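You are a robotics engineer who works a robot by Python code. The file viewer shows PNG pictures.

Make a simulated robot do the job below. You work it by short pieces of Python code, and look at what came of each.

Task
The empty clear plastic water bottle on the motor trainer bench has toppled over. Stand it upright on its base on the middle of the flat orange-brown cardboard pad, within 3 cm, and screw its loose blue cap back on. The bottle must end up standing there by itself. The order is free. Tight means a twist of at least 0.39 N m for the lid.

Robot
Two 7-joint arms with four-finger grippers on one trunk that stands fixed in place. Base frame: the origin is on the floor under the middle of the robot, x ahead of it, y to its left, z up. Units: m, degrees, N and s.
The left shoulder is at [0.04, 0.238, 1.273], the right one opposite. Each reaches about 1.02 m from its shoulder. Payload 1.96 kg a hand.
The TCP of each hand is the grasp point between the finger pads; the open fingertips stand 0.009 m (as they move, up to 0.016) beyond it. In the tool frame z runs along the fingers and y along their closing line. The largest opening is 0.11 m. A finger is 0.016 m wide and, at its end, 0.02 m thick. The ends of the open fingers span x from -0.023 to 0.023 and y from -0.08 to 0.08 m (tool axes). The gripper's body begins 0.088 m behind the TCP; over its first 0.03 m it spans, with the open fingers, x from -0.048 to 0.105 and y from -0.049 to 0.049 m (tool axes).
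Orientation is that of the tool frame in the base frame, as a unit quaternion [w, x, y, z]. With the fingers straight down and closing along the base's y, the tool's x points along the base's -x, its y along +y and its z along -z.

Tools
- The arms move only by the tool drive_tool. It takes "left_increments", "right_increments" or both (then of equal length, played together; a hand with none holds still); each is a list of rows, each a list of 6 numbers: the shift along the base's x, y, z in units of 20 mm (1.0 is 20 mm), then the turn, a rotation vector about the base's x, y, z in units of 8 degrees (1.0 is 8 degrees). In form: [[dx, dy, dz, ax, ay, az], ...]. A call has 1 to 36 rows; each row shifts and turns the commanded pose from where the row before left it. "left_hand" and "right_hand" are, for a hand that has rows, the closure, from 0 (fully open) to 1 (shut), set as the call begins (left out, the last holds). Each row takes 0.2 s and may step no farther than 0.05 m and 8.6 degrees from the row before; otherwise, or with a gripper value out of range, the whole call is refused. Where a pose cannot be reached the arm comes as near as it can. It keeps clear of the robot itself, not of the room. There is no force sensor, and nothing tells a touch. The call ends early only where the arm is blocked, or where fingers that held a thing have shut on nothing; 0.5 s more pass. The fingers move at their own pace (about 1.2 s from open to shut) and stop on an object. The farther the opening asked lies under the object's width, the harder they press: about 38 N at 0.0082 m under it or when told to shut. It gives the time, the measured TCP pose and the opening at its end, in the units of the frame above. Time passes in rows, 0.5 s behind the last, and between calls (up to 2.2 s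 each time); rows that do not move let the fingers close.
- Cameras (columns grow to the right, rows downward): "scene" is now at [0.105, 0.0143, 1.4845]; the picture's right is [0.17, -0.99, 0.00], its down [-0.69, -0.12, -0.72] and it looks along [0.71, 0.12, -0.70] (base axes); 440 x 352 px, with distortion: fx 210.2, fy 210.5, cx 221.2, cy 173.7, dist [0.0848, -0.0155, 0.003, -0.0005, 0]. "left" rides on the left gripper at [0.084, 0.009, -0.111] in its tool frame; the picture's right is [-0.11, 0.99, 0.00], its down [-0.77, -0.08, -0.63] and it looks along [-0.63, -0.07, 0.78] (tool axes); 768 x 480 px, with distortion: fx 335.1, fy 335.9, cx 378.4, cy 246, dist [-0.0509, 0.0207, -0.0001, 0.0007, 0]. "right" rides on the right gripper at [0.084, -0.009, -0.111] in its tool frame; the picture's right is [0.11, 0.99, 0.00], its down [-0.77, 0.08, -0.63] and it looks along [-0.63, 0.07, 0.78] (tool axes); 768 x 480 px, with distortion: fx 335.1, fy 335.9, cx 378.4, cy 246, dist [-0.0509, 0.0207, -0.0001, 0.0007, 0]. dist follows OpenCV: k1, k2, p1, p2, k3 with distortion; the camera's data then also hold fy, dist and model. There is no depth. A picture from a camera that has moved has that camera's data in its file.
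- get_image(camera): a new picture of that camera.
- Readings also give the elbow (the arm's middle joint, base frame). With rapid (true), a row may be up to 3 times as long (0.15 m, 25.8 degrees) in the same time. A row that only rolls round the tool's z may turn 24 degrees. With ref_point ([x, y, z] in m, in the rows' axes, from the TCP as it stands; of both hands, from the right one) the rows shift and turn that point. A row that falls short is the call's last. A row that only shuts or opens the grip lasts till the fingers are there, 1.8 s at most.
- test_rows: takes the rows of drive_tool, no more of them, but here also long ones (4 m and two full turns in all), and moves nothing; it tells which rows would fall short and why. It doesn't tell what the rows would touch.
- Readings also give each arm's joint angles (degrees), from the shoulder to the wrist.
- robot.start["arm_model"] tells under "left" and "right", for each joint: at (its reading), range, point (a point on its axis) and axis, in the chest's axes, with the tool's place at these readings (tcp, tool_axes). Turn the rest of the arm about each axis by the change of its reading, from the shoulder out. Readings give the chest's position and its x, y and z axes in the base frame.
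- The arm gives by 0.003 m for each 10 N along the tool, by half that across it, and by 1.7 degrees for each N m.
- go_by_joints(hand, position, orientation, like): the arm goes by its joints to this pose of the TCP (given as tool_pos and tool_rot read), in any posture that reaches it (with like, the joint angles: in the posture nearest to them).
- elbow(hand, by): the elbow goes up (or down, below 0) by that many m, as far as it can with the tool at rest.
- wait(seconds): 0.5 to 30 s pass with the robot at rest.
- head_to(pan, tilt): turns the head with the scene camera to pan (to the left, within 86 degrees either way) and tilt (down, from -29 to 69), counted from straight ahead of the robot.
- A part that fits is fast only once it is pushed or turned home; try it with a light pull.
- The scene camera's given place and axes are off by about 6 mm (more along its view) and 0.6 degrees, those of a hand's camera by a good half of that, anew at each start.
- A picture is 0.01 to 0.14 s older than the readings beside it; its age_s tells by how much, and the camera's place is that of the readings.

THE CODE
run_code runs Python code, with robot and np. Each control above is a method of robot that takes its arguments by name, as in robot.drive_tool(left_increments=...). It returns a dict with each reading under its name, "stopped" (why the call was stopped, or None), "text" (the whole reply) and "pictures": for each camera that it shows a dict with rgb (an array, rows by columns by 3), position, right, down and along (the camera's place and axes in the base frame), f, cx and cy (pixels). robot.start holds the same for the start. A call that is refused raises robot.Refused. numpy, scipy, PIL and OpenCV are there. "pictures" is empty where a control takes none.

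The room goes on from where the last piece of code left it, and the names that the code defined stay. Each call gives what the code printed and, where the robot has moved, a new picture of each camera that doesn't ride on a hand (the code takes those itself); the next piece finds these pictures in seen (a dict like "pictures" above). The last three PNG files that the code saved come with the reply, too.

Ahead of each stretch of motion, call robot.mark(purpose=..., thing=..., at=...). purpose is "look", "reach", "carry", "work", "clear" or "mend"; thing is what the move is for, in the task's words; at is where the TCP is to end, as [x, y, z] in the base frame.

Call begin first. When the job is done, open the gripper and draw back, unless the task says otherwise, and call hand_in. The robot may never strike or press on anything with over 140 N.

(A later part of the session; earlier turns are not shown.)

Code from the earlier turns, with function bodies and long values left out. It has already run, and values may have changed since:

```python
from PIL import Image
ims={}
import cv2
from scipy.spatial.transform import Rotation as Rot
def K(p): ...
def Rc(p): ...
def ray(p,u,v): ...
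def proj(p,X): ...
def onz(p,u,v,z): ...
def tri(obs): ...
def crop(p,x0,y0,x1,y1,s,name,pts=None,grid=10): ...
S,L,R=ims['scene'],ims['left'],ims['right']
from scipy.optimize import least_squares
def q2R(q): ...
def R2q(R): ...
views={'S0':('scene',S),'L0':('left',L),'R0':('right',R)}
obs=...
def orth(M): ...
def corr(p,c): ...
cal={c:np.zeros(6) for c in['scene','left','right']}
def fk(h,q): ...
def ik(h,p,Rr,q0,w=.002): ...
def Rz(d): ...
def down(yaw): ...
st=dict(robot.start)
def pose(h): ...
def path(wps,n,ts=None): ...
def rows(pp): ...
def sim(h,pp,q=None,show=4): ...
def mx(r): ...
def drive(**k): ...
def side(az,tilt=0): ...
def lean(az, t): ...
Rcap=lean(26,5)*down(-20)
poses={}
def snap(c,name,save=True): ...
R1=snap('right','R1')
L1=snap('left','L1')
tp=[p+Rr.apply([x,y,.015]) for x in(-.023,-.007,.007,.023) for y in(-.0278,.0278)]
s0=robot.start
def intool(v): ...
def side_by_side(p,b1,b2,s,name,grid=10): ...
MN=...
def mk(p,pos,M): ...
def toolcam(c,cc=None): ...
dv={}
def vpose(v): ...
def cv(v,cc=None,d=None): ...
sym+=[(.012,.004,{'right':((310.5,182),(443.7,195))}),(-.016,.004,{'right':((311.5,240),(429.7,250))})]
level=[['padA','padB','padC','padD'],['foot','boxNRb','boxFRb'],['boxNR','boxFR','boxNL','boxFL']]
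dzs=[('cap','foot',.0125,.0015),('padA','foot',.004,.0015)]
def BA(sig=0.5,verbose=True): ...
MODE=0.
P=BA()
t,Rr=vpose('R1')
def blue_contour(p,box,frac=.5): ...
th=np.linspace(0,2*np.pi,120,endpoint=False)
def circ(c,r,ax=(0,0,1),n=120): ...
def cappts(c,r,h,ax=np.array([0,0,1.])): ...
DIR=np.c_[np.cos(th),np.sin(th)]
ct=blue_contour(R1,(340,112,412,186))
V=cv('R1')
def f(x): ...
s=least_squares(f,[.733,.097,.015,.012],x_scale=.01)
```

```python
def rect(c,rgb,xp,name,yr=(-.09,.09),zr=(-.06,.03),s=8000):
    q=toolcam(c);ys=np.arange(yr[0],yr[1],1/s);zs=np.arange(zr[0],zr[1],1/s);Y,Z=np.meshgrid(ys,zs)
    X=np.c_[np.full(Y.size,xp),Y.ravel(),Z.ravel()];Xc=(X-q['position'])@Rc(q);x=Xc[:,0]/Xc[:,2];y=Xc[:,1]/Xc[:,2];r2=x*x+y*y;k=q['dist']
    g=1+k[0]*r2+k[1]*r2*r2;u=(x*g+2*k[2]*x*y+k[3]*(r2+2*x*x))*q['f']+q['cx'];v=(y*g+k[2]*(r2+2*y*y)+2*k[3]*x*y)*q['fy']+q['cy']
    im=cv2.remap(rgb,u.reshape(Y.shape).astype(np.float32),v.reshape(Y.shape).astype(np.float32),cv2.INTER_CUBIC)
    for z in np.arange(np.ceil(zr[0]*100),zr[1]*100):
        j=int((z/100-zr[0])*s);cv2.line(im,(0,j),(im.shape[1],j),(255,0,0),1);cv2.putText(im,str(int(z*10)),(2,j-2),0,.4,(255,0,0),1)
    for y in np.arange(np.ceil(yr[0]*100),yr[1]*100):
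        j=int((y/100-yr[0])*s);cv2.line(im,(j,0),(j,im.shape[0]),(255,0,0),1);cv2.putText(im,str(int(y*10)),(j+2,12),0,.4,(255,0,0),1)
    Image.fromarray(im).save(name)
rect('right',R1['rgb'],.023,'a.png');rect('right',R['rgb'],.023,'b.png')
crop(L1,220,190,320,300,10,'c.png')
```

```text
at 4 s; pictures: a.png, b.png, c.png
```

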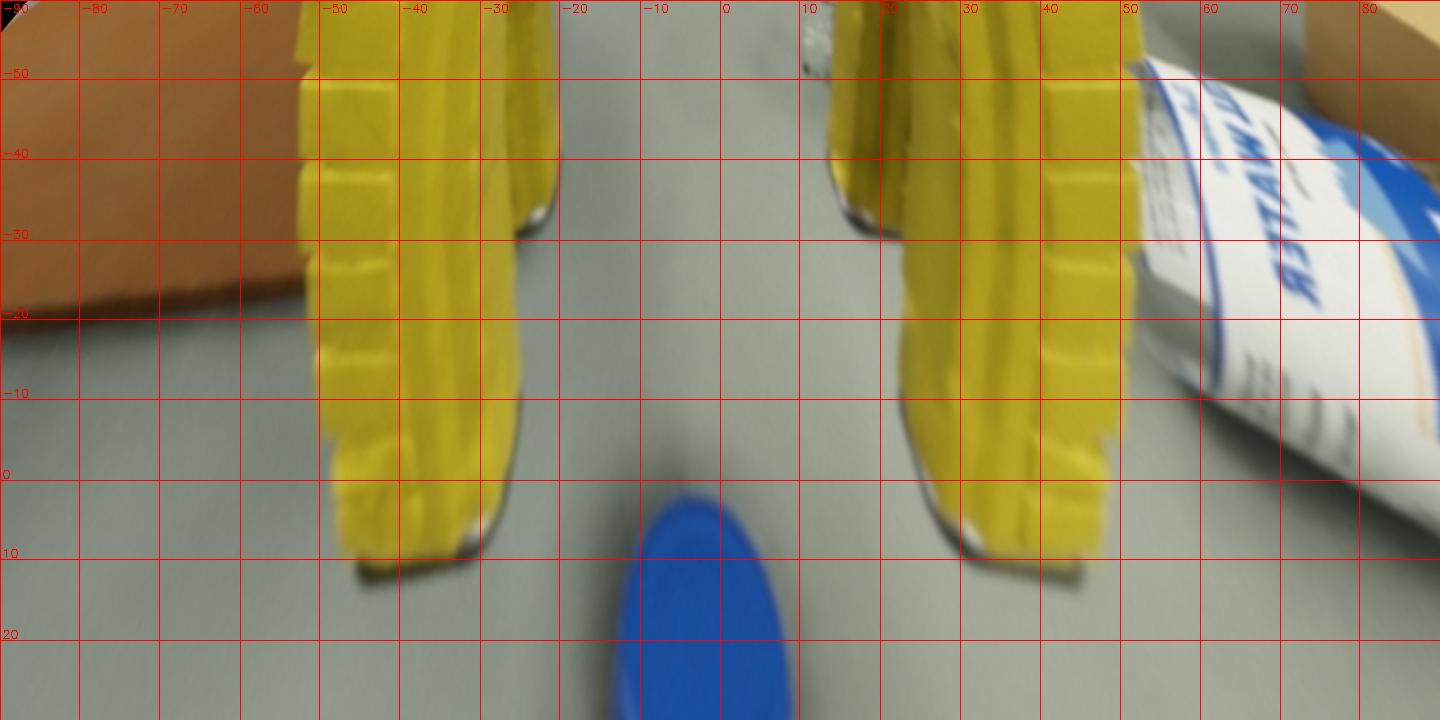

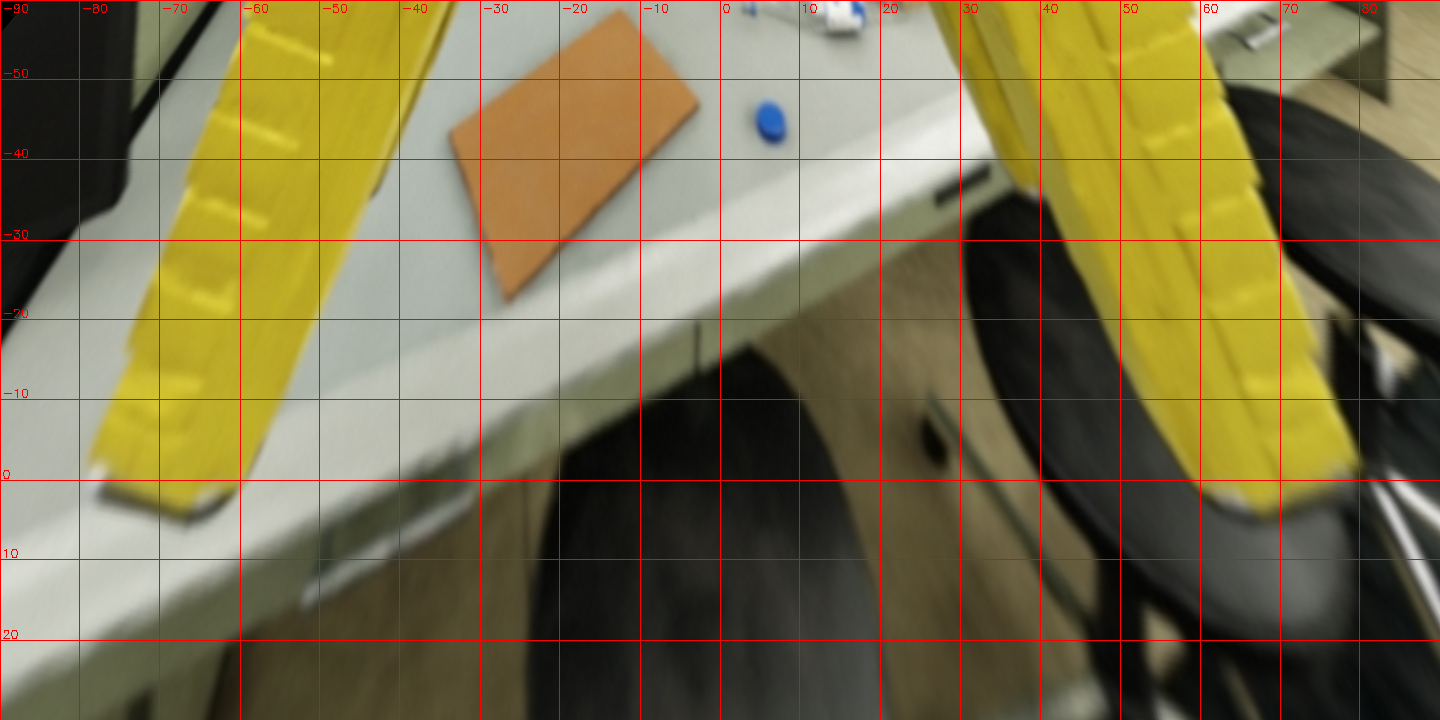

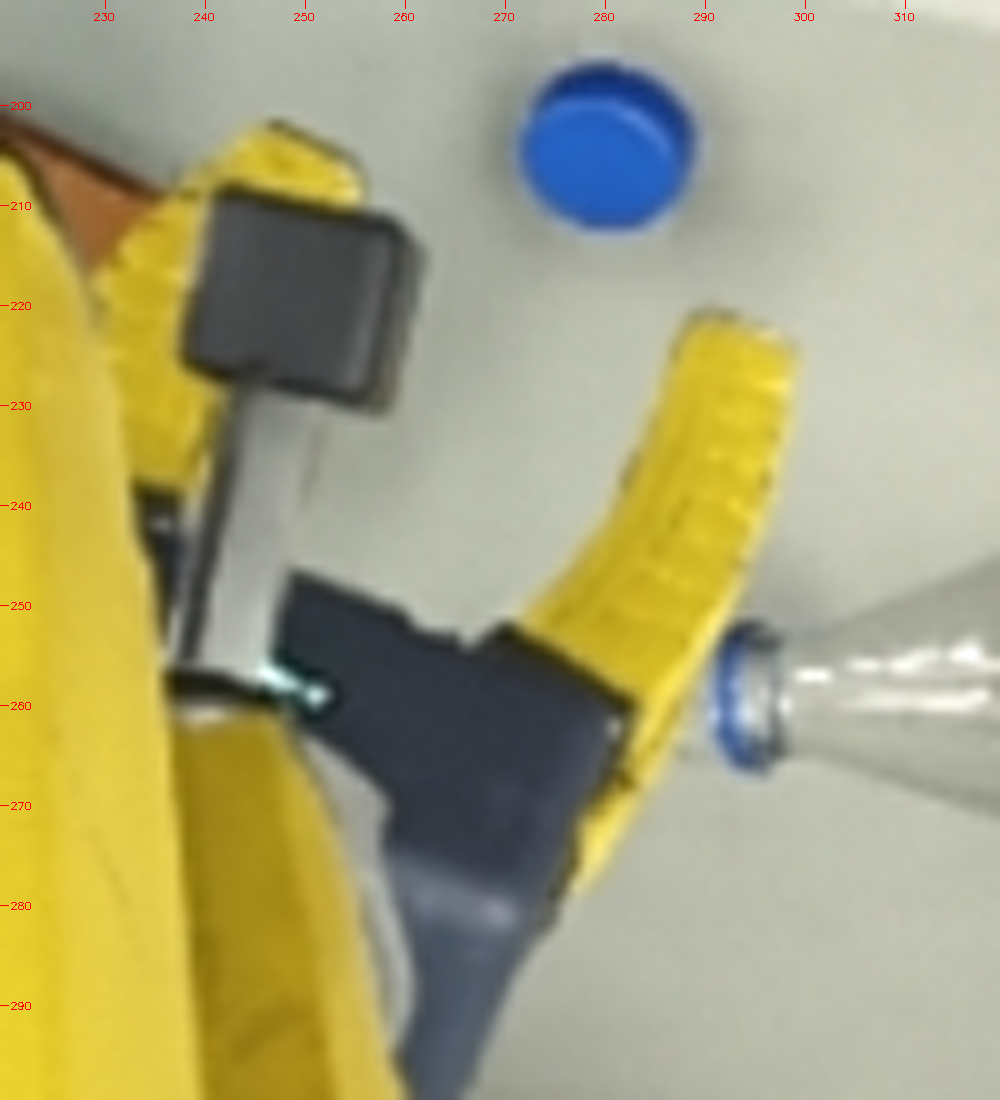

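```python
cmd={'right':(np.array([.728,.097,.89]),Rcap),'left':pose('left')}
for yaw in(4,8,12):
  for t in(5,6):
    Rn=lean(yaw+4,t)*down(yaw)
    pp=path([cmd['right'],([.733,.099,.835],Rn),([.735,.099,.8145],Rn)],10)
    print(yaw,t,robot.test_rows(right_increments=rows(pp))['text'][:200])
def go(n,test=True,ts=None,**k):
    a={};new={}
    for h in('left','right'):
        if h in k:
            pp=path([cmd[h]]+k[h],n,(ts or {}).get(h));a[h+'_increments']=rows(pp);new[h]=(pp[0][-1],pp[1][-1]);print(h,mx(a[h+'_increments']))
    if test:
        tx=robot.test_rows(**a)['text']
        if 'every row is in reach' not in tx: print('NOT MOVED',tx);return None
    for h in('left','right'):
        if h+'_hand' in k:a[h+'_hand']=k[h+'_hand']
    r=robot.drive_tool(**a);st.update(r);cmd.update(new)
    print('t',r['t'],'stopped',r['stopped'])
    for h in new:
        p,Rr=pose(h);print(h,p,'err mm',np.round((p-cmd[h][0])*1e3,1),'deg',np.round(np.degrees((Rr*cmd[h][1].inv()).as_rotvec()),2),'open',r[h+'_opening'],'q',r[h+'_joint angles'])
    print([l for l in r['text'].split('\n') if 'allow' in l or 'short' in l or 'block' in l])
    return r
Rn=lean(9,5)*down(4)
r=go(7,right=[([.731,.099,.835],Rn)],right_hand=.64)
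R2=snap('right','R2');L2=snap('left','L2',False)
rect('right',R2['rgb'],.021,'a.png',yr=(-.06,.06),s=12000,zr=(-.04,.03))
crop(R2,280,140,480,280,7,'b.png')
```

```text
4 5 every row is in reach
4 6 every row is in reach
8 5 every row is in reach
8 6 every row is in reach
12 5 every row is in reach
12 6 every row is in reach
right (np.float64(0.010498677165349133), np.float64(4.592061759115027))
t 6.3 stopped None
right [0.7296 0.1004 0.834 ] err mm [-1.4  1.4 -1. ] deg [-0.15  0.15 -0.11] open 0.041 q [75.2, -14.1, -102.3, 26.9, -115.6, 82.3, -164.2]
["right joints allow a turn about the tool's z of: [340.0, -10.0]"]
at 6 s; pictures: scene, R2.png, a.png, b.png
```

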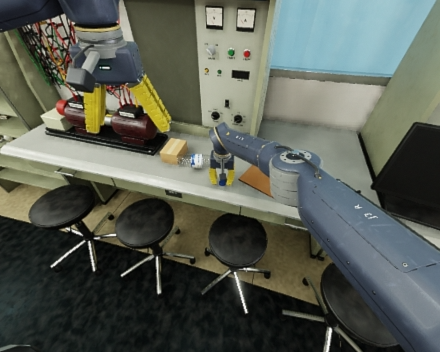

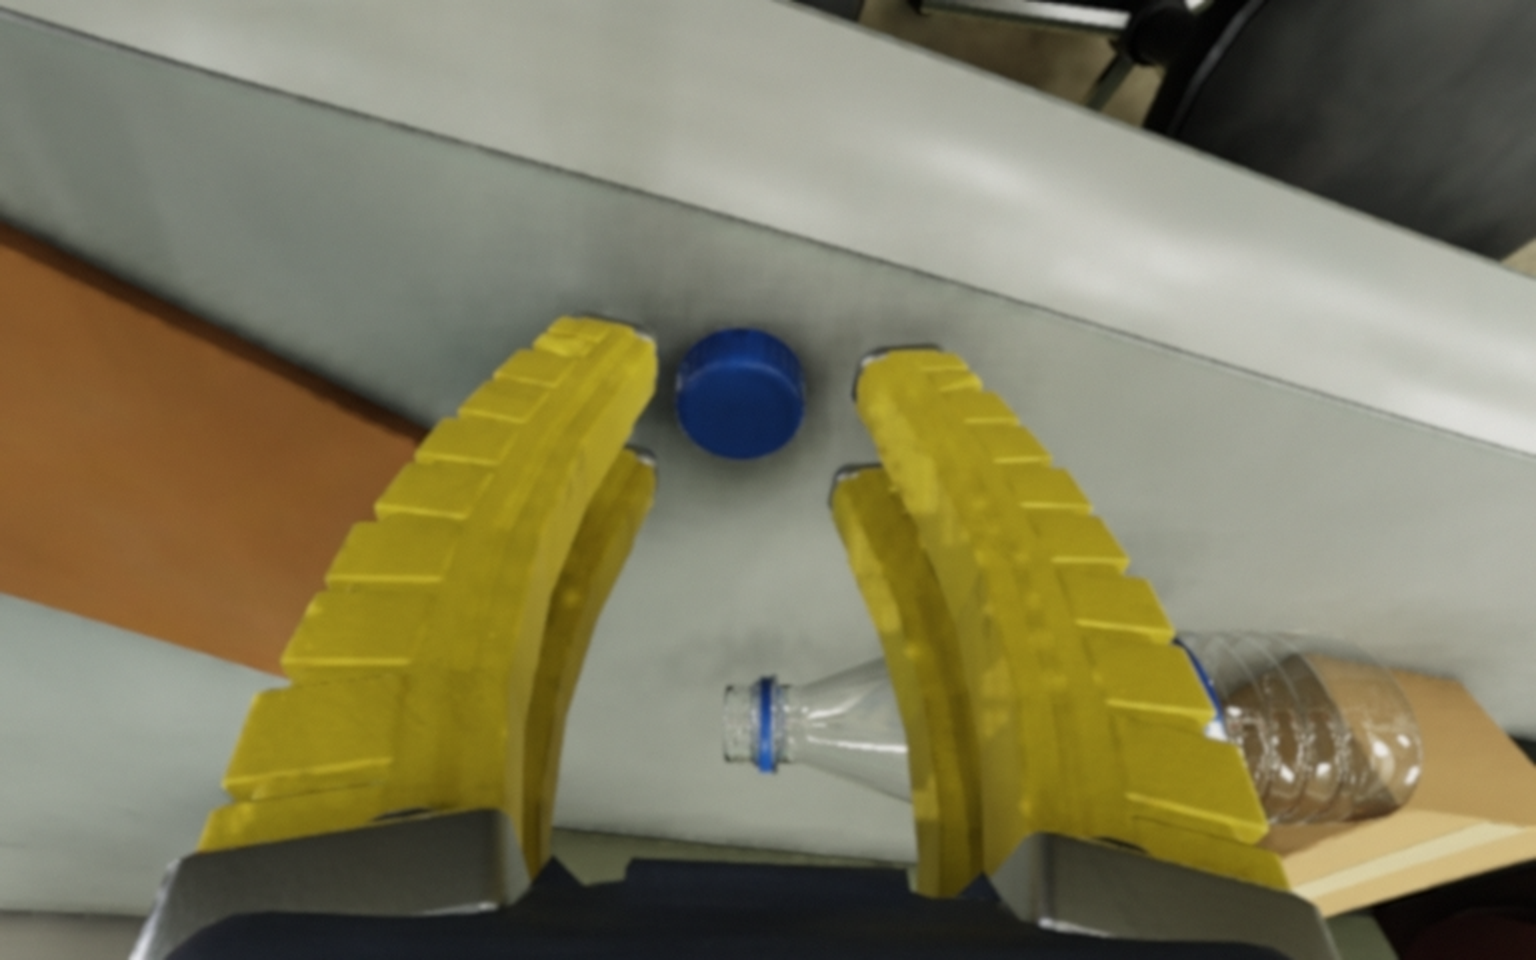

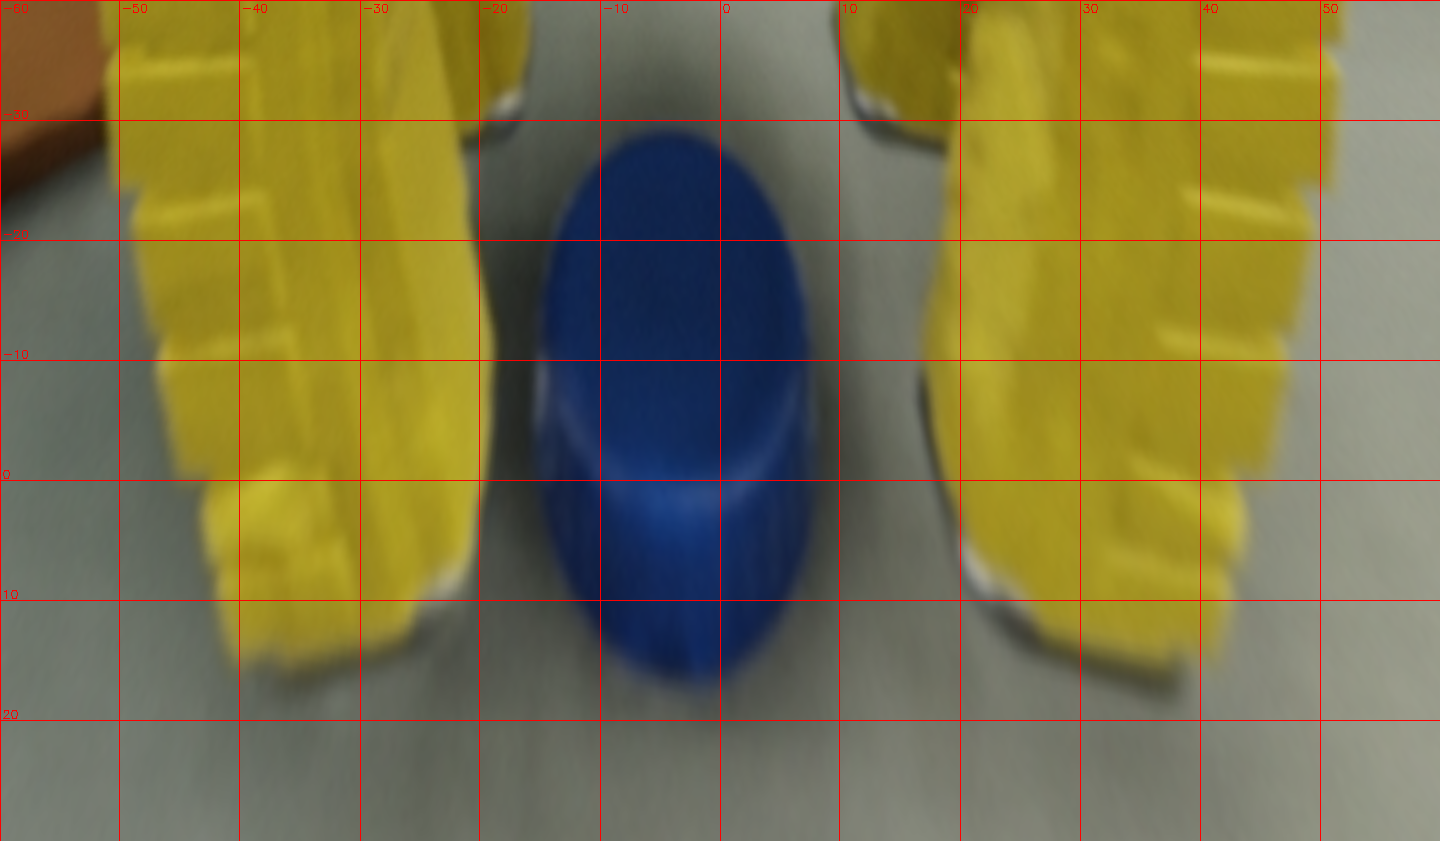

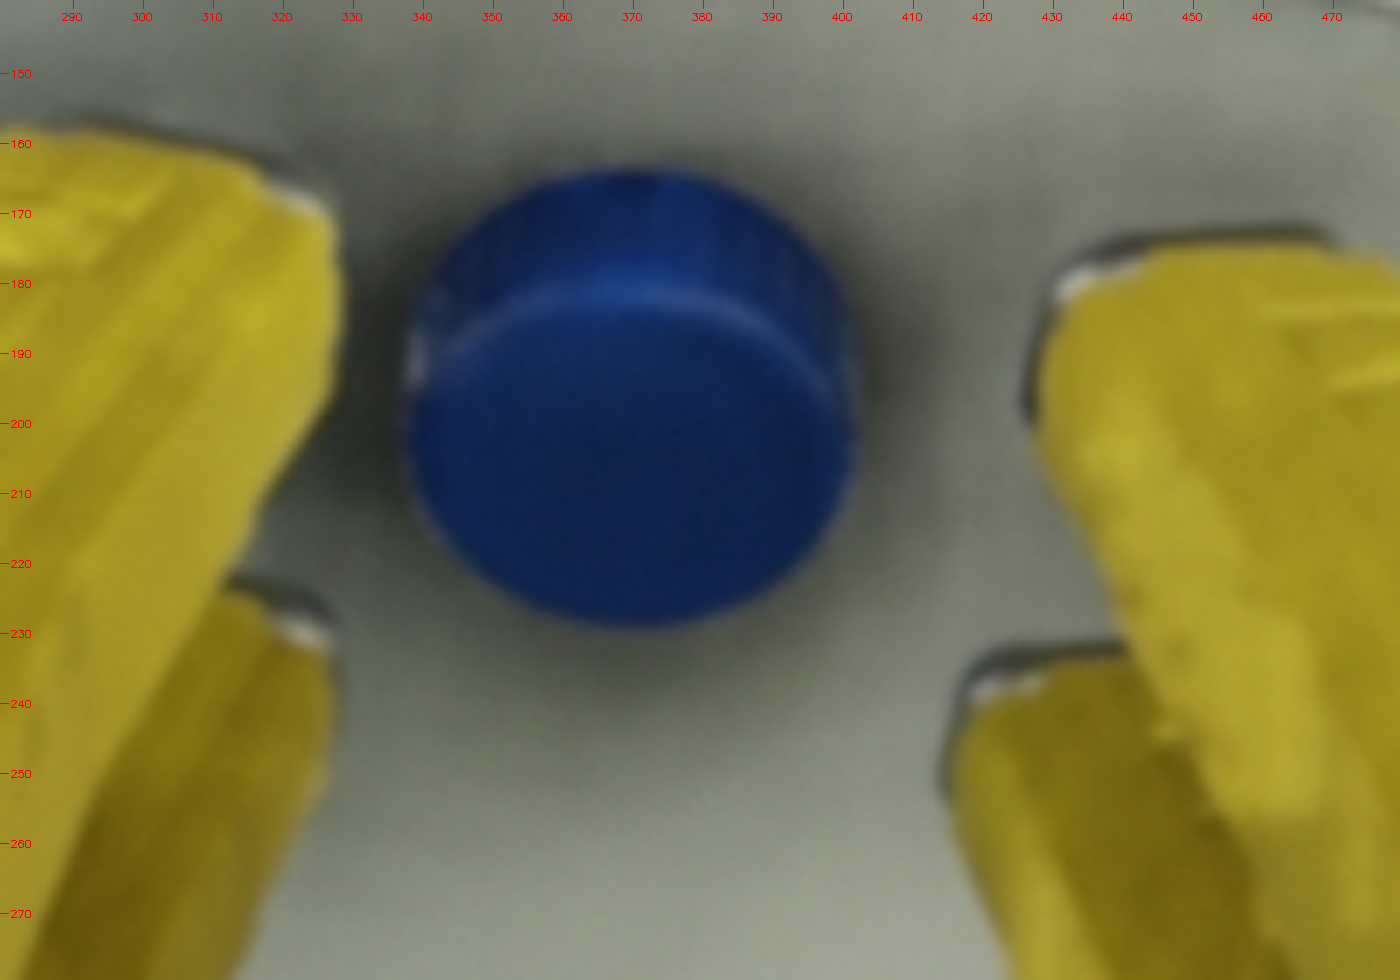

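```python
def capfit(v,box,z):
    ct=blue_contour(views[v][1],box);V=cv(v)
    def f(x): return (proj(V,cappts(np.r_[x[:2],z],x[2],x[3]))@DIR.T).max(0)-(ct@DIR.T).max(0)
    s=least_squares(f,[.733,.097,.015,.012],x_scale=.01,loss='soft_l1',f_scale=.3);print(v,s.x,s.fun.std());return proj(V,np.r_[s.x[:2],z])[0]
print(intool('R2')['position'])
obs['cap']['R1']=tuple(capfit('R1',(340,112,412,186),.8093));obs['cap']['R2']=tuple(capfit('R2',(330,155,410,236),.8093)-[.3,0])
print(obs['cap'])
obs['ring']['R2']=(383,362)
obs['mouth']={'R1':(428,292.5),'R2':(362.5,362)}
P=BA()
capfit('R1',(340,112,412,186),P['cap'][2]);capfit('R2',(330,155,410,236),P['cap'][2])
def totool(v,X):
    t,Rr=vpose(v);d=dv.get(v,np.zeros(6));return (Rot.from_rotvec(d[3:])*Rr).inv().apply(X-t-d[:3])
print('cap in tool',totool('R2',P['cap']),'in cmd frame',cmd['right'][0]+cmd['right'][1].apply(totool('R2',P['cap'])))
crop(R2,345,320,465,410,11,'a.png',proj(cv('R2'),[P['ring'],P['mouth']]))
crop(R2,580,300,768,470,7,'b.png',proj(cv('R2'),[P['boxNRb'],P['boxNR']]))
```

```text
[ 0.0835 -0.008  -0.1105]
R1 [0.7364 0.0992 0.0156 0.0108] 0.19814999394587457
R2 [0.7365 0.0988 0.0156 0.0124] 0.3006022246936184
{'S0': (222, 181.5), 'L0': (280, 205.7), 'R0': (406.3, 261.3), 'R1': (np.float64(375.14280905341167), np.float64(154.87920527324854)), 'R2': (np.float64(369.1619468906632), np.float64(205.60123139375304))}
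cost 18.53727913733088
scene [ 3.3  0.2 -3.4] [-0.38  0.83 -0.21] sd [4.  3.5 3.5] [0.22 0.23 0.19]
left [-1.4 -2.2  1. ] [-0.14  0.25 -0.07] sd [0.4 1.7 2.2] [0.13 0.14 0.1 ]
right [0.9 2.8 0.1] [-0.08  0.2   0.43] sd [0.3 1.6 2.2] [0.13 0.12 0.07]
L0 [0.  0.3 0. ] [ 0.04 -0.02  0.  ]
R0 [ 0.2 -0.2 -0.1] [-0.07  0.01 -0.04]
R1 [-0.1 -0.1  0.1] [ 0.06 -0.04  0.03]
R2 [-0.1  0.2 -0. ] [ 0.   -0.   -0.01]
cap [0.737  0.0989 0.8089] [1.9 0.6 2.7] {'S0': (0.2, -0.0), 'L0': (-0.2, 0.2), 'R0': (0.3, 0.3), 'R1': (-0.1, 0.0), 'R2': (0.1, -0.0)}
ring [0.8486 0.1258 0.8314] [2.6 0.8 2.6] {'S0': (0.1, 0.0), 'L0': (0.4, -0.1), 'R0': (0.2, -0.0), 'R2': (-0.1, 0.1)}
padA [0.771  0.0324 0.8037] [2.1 1.1 2.5] {'S0': (0.2, 0.0), 'R0': (0.3, 0.1), 'L0': (-0.2, 0.0)}
padB [ 0.6689 -0.1622  0.804 ] [1.9 1.1 2.5] {'S0': (-0.1, -0.3), 'R0': (-0.2, -0.0), 'L0': (0.1, -0.2)}
padC [ 0.8004 -0.2327  0.8042] [1.9 1.4 2.5] {'S0': (0.2, 0.1), 'R0': (-0.2, 0.1), 'L0': (0.0, -0.1), 'R1': (0.1, -0.2)}
padD [ 0.9043 -0.0385  0.804 ] [2.8 1.5 2.6] {'S0': (-0.0, 0.1), 'R0': (-0.0, 0.0)}
boxNR [0.8202 0.3292 0.8586] [2.6 1.4 2.7] {'S0': (-0.2, -0.2), 'L0': (0.5, -0.2), 'R0': (-1.0, -0.2)}
boxFR [0.9452 0.3164 0.8583] [2.8 1.5 2.7] {'S0': (0.4, 0.1), 'L0': (-0.2, 0.1), 'R0': (-0.4, 0.2), 'R1': (0.2, -0.1)}
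boxNL [0.8272 0.4135 0.8584] [2.8 1.6 2.7] {'S0': (-0.2, -0.3), 'L0': (-0.1, -0.1)}
boxFL [0.9536 0.4007 0.8584] [3.3 1.7 2.7] {'S0': (-0.1, -0.1), 'L0': (-0.0, -0.0)}
boxNRb [0.823  0.3321 0.7977] [2.1 1.4 2.6] {'S0': (-0.0, 0.4), 'L0': (0.1, 0.3), 'R1': (-0.0, -0.1)}
foot [ 0.9491 -0.0058  0.7976] [2.5 1.1 2.6] {'S0': (-0.2, 0.0), 'R0': (0.3, -0.1), 'R1': (-0.1, 0.2)}
boxFRb [0.9462 0.3181 0.7976] [2.7 1.6 2.6] {'R1': (-0.0, 0.2), 'R0': (0.2, -0.2), 'S0': (-0.1, 0.3)}
lab1 [0.7988 0.2383 0.8338] [2.4 1.3 2.8] {'R1': (0.0, -0.0), 'L0': (-0.0, 0.2), 'R0': (0.0, -0.3)}
mouth [0.8495 0.1121 0.832 ] [3.1 0.7 2.9] {'R1': (-0.1, 0.1), 'R2': (0.1, -0.0)}
R1 [0.737  0.099  0.0157 0.0109] 0.19821320601209788
R2 [0.737  0.099  0.0157 0.0125] 0.3007478225162065
cap in tool [-0.0052 -0.0023  0.0256] in cmd frame [0.7386 0.0974 0.81  ]
at 6 s; pictures: a.png, b.png
```

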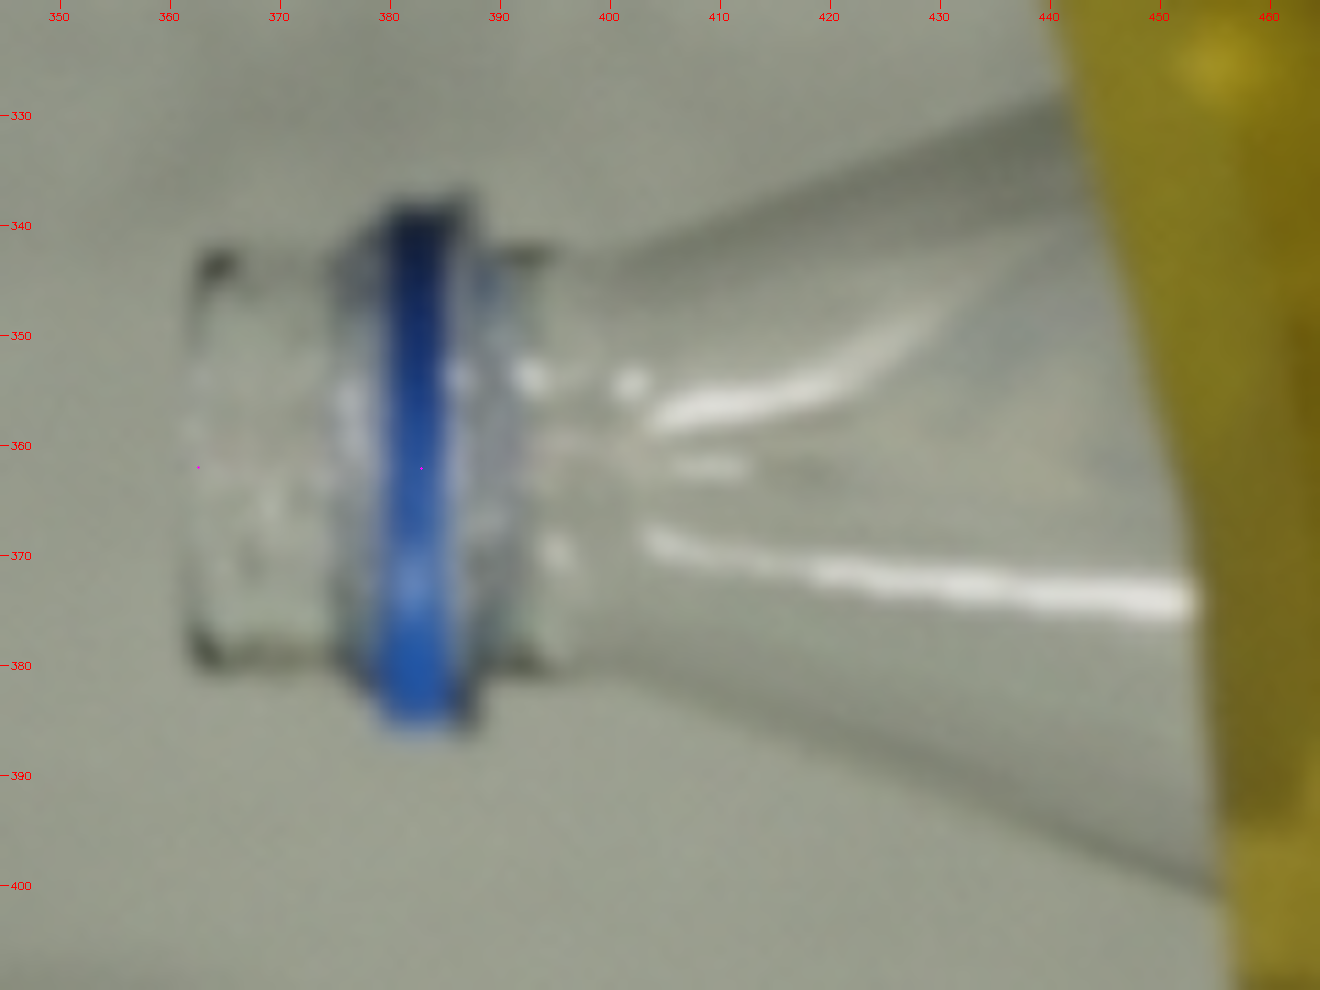

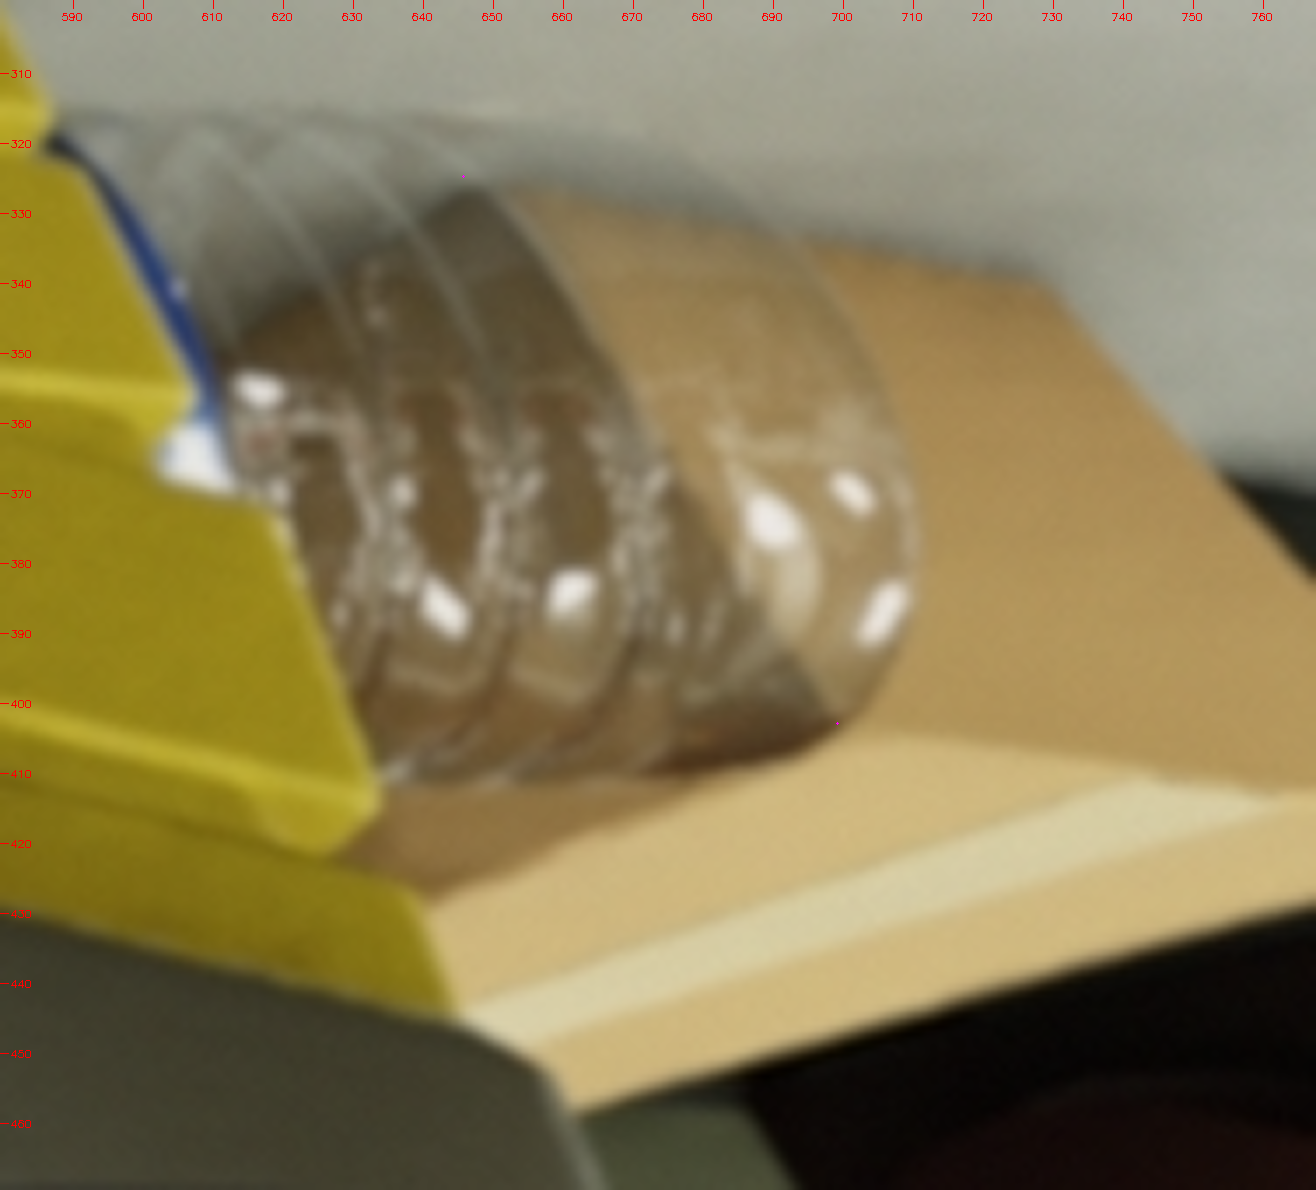

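```python
q=np.array(st['right_joint angles']);print(fk('right',q)[0])
for q4 in(2,6,10,14,18,22,26.9):
    qq=q.copy();qq[3]=q4;pts=fk('right',qq)[2];print(q4,np.linalg.norm(pts[5]-pts[1]))
SH={'right':np.array([.04,-.2382,1.2737]),'left':np.array([.04,.2384,1.2737])}
def stretch(h,p,Rr): return np.linalg.norm(np.array(p)-Rr.apply([0,0,.2278])-SH[h])
print(stretch('right',*cmd['right']))
for t in(4,5,5.5,6,6.5,7):
    Rn=lean(6,t)*down(6);tg=[.7375,.0975,.816]
    print(t,stretch('right',tg,Rn),robot.test_rows(right_increments=rows(path([cmd['right'],(tg,Rn)],1)))['text'][:130])
```

```text
[0.7299 0.1006 0.8344]
2 0.7870417526173948
6 0.7884067808991879
10 0.7888263329068722
14 0.7882998734193983
18 0.786828074047518
22 0.7844128128134414
26.9 0.780172972440353
0.7792490643015877
4 0.7933483870175106 right hand would fall short: row 1 (row 1: joint 7 at its end (1 is at the shoulder); short by 0.008 m and 1.0 degrees; no clear p
5 0.789879851626361 every row is in reach
5.5 0.7881569447251697 every row is in reach
6 0.7864418539354007 every row is in reach
6.5 0.784734761542653 every row is in reach
7 0.7830358502842001 every row is in reach
at 6 s; pictures: scene
```

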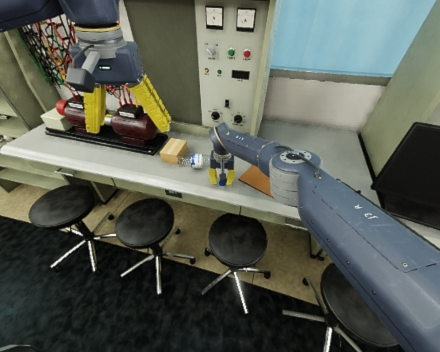

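```python
Rn=lean(6,6.2)*down(5)
r=go(5,right=[([.7375,.0977,.8155],Rn)])
R3=snap('right','R3',False)
def captool(v,box,rr=.0157,h=.012,ax=None):
    ct=blue_contour(views[v][1],box);V=toolcam('right');ax=poses[v]['right'][1].inv().apply([0,0,1.]) if ax is None else ax
    def f(x): return (proj(V,cappts(x,rr,h,ax))@DIR.T).max(0)-(ct@DIR.T).max(0)
    s=least_squares(f,[0,0,.02],x_scale=.01,loss='soft_l1',f_scale=.3);print(v,s.x,s.fun.std());return s.x
captool('R2',(330,155,410,236));c=captool('R3',(330,165,425,260))
print('pred',totool('R3',P['cap']),intool('R3')['position'])
crop(R3,280,140,480,280,7,'b.png',proj(cv('R3'),cappts(P['cap'],.0157,.012))[::4])
rect('right',R3['rgb'],.021,'a.png',yr=(-.06,.06),s=12000,zr=(-.04,.03))
```

```text
right (np.float64(0.005492232899488311), np.float64(0.42609608298200585))
t 7.6 stopped None
right [0.737  0.0977 0.8173] err mm [-0.5  0.   1.8] deg [-0.38  0.21 -0.2 ] open 0.0413 q [73.1, -16.9, -102.2, 19.6, -115.2, 79.9, -168.3]
["right joints allow a turn about the tool's z of: [340.0, 0.0]"]
R2 [-0.0048 -0.0022  0.0251] 0.3111828501774015
R3 [-0.0006  0.0007  0.0072] 0.6616033745813648
pred [0.0008 0.0012 0.0083] [ 0.0853 -0.0084 -0.1105]
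at 8 s; pictures: scene, b.png, a.png
```

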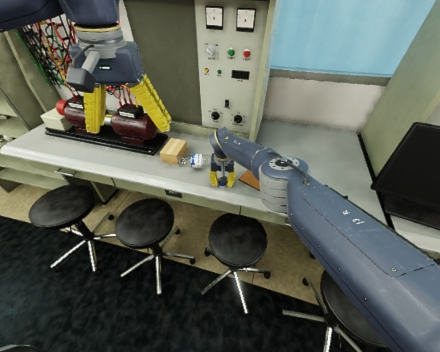

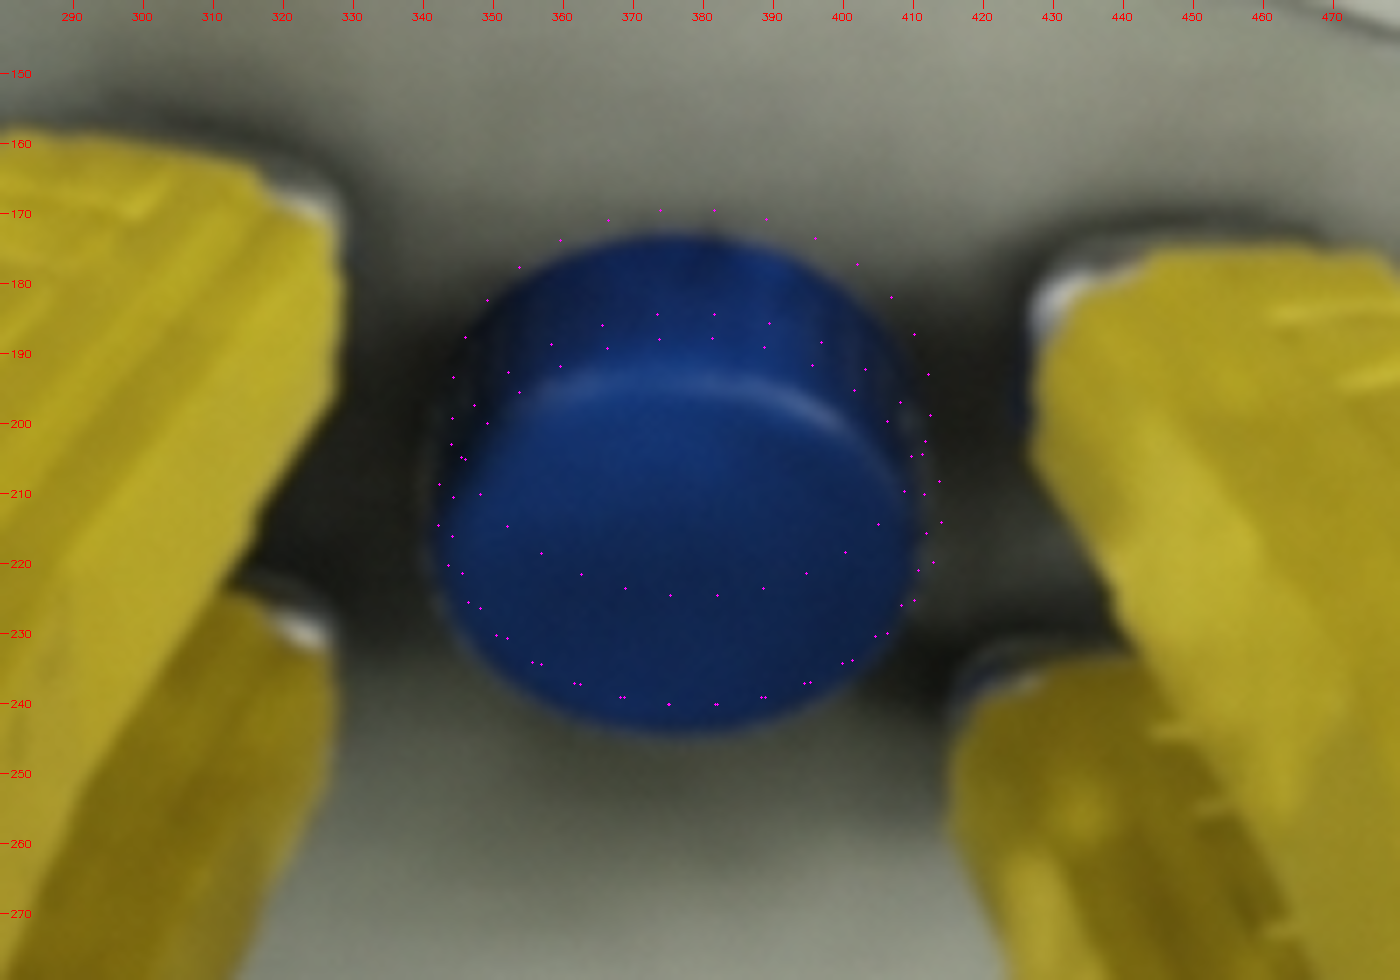

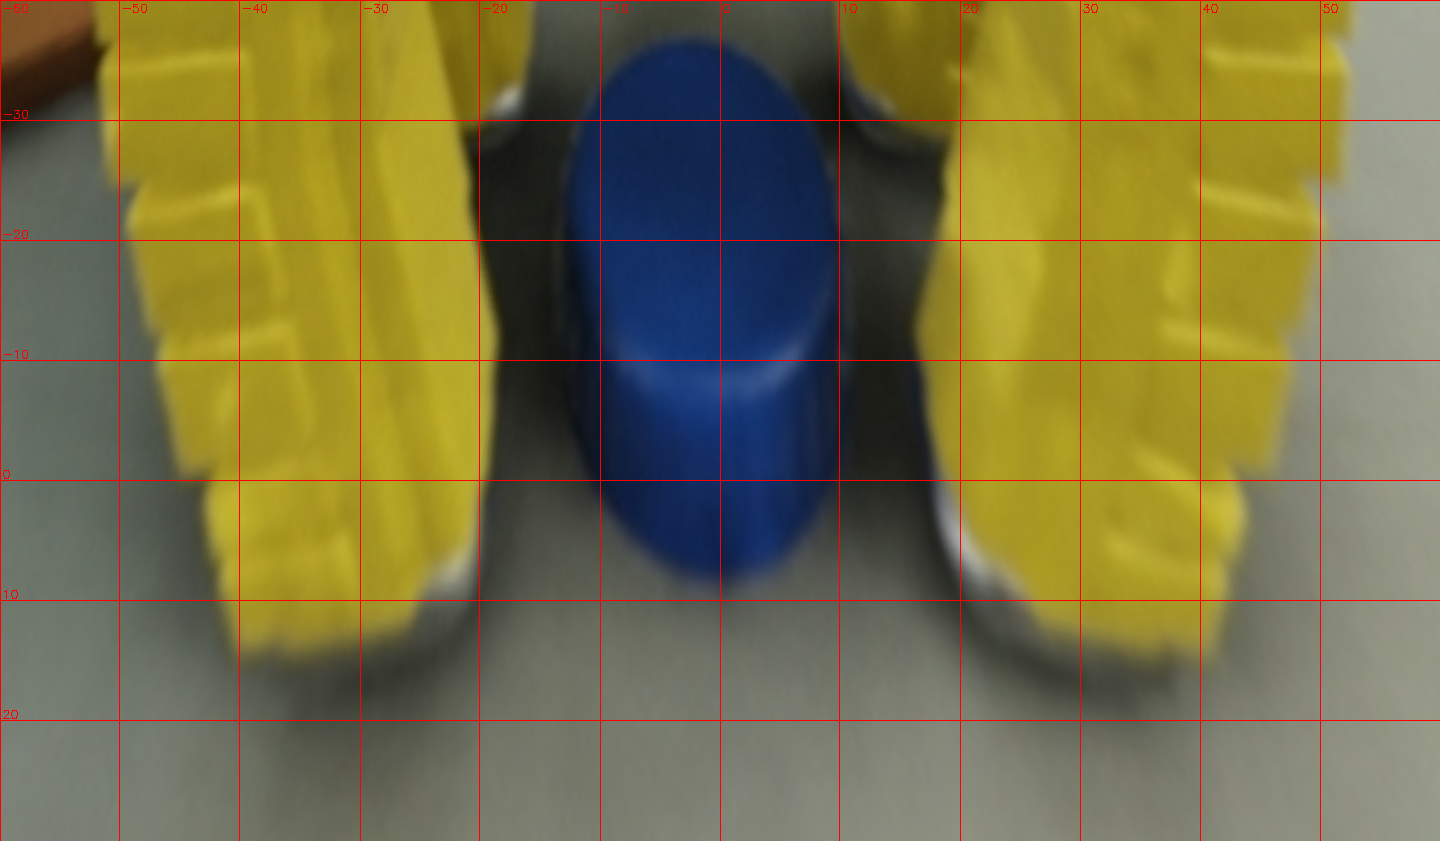

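```python
r=go(4,right=[([.7378,.098,.8142],Rn)],right_hand=.82)
R4=snap('right','R4',False);L4=snap('left','L4',False)
crop(R4,280,140,480,280,7,'b.png')
rect('right',R4['rgb'],.021,'a.png',yr=(-.06,.06),s=12000,zr=(-.04,.03))
crop(L4,240,165,320,245,12,'c.png')
```

```text
right (np.float64(0.00045582647770597287), np.float64(4.9889914872017036e-17))
t 9.4 stopped stopped in row 1 (right hand): the held thing left the tool; the commanded pose is now the measured one
right [0.7352 0.0984 0.8171] err mm [-2.6  0.4  2.9] deg [-0.26 -0.01 -0.08] open 0.0208 q [73.1, -16.8, -102.3, 19.8, -115.3, 79.5, -168.1]
["right joints allow a turn about the tool's z of: [340.0, 0.0]"]
at 9 s; pictures: scene, b.png, a.png, c.png
```

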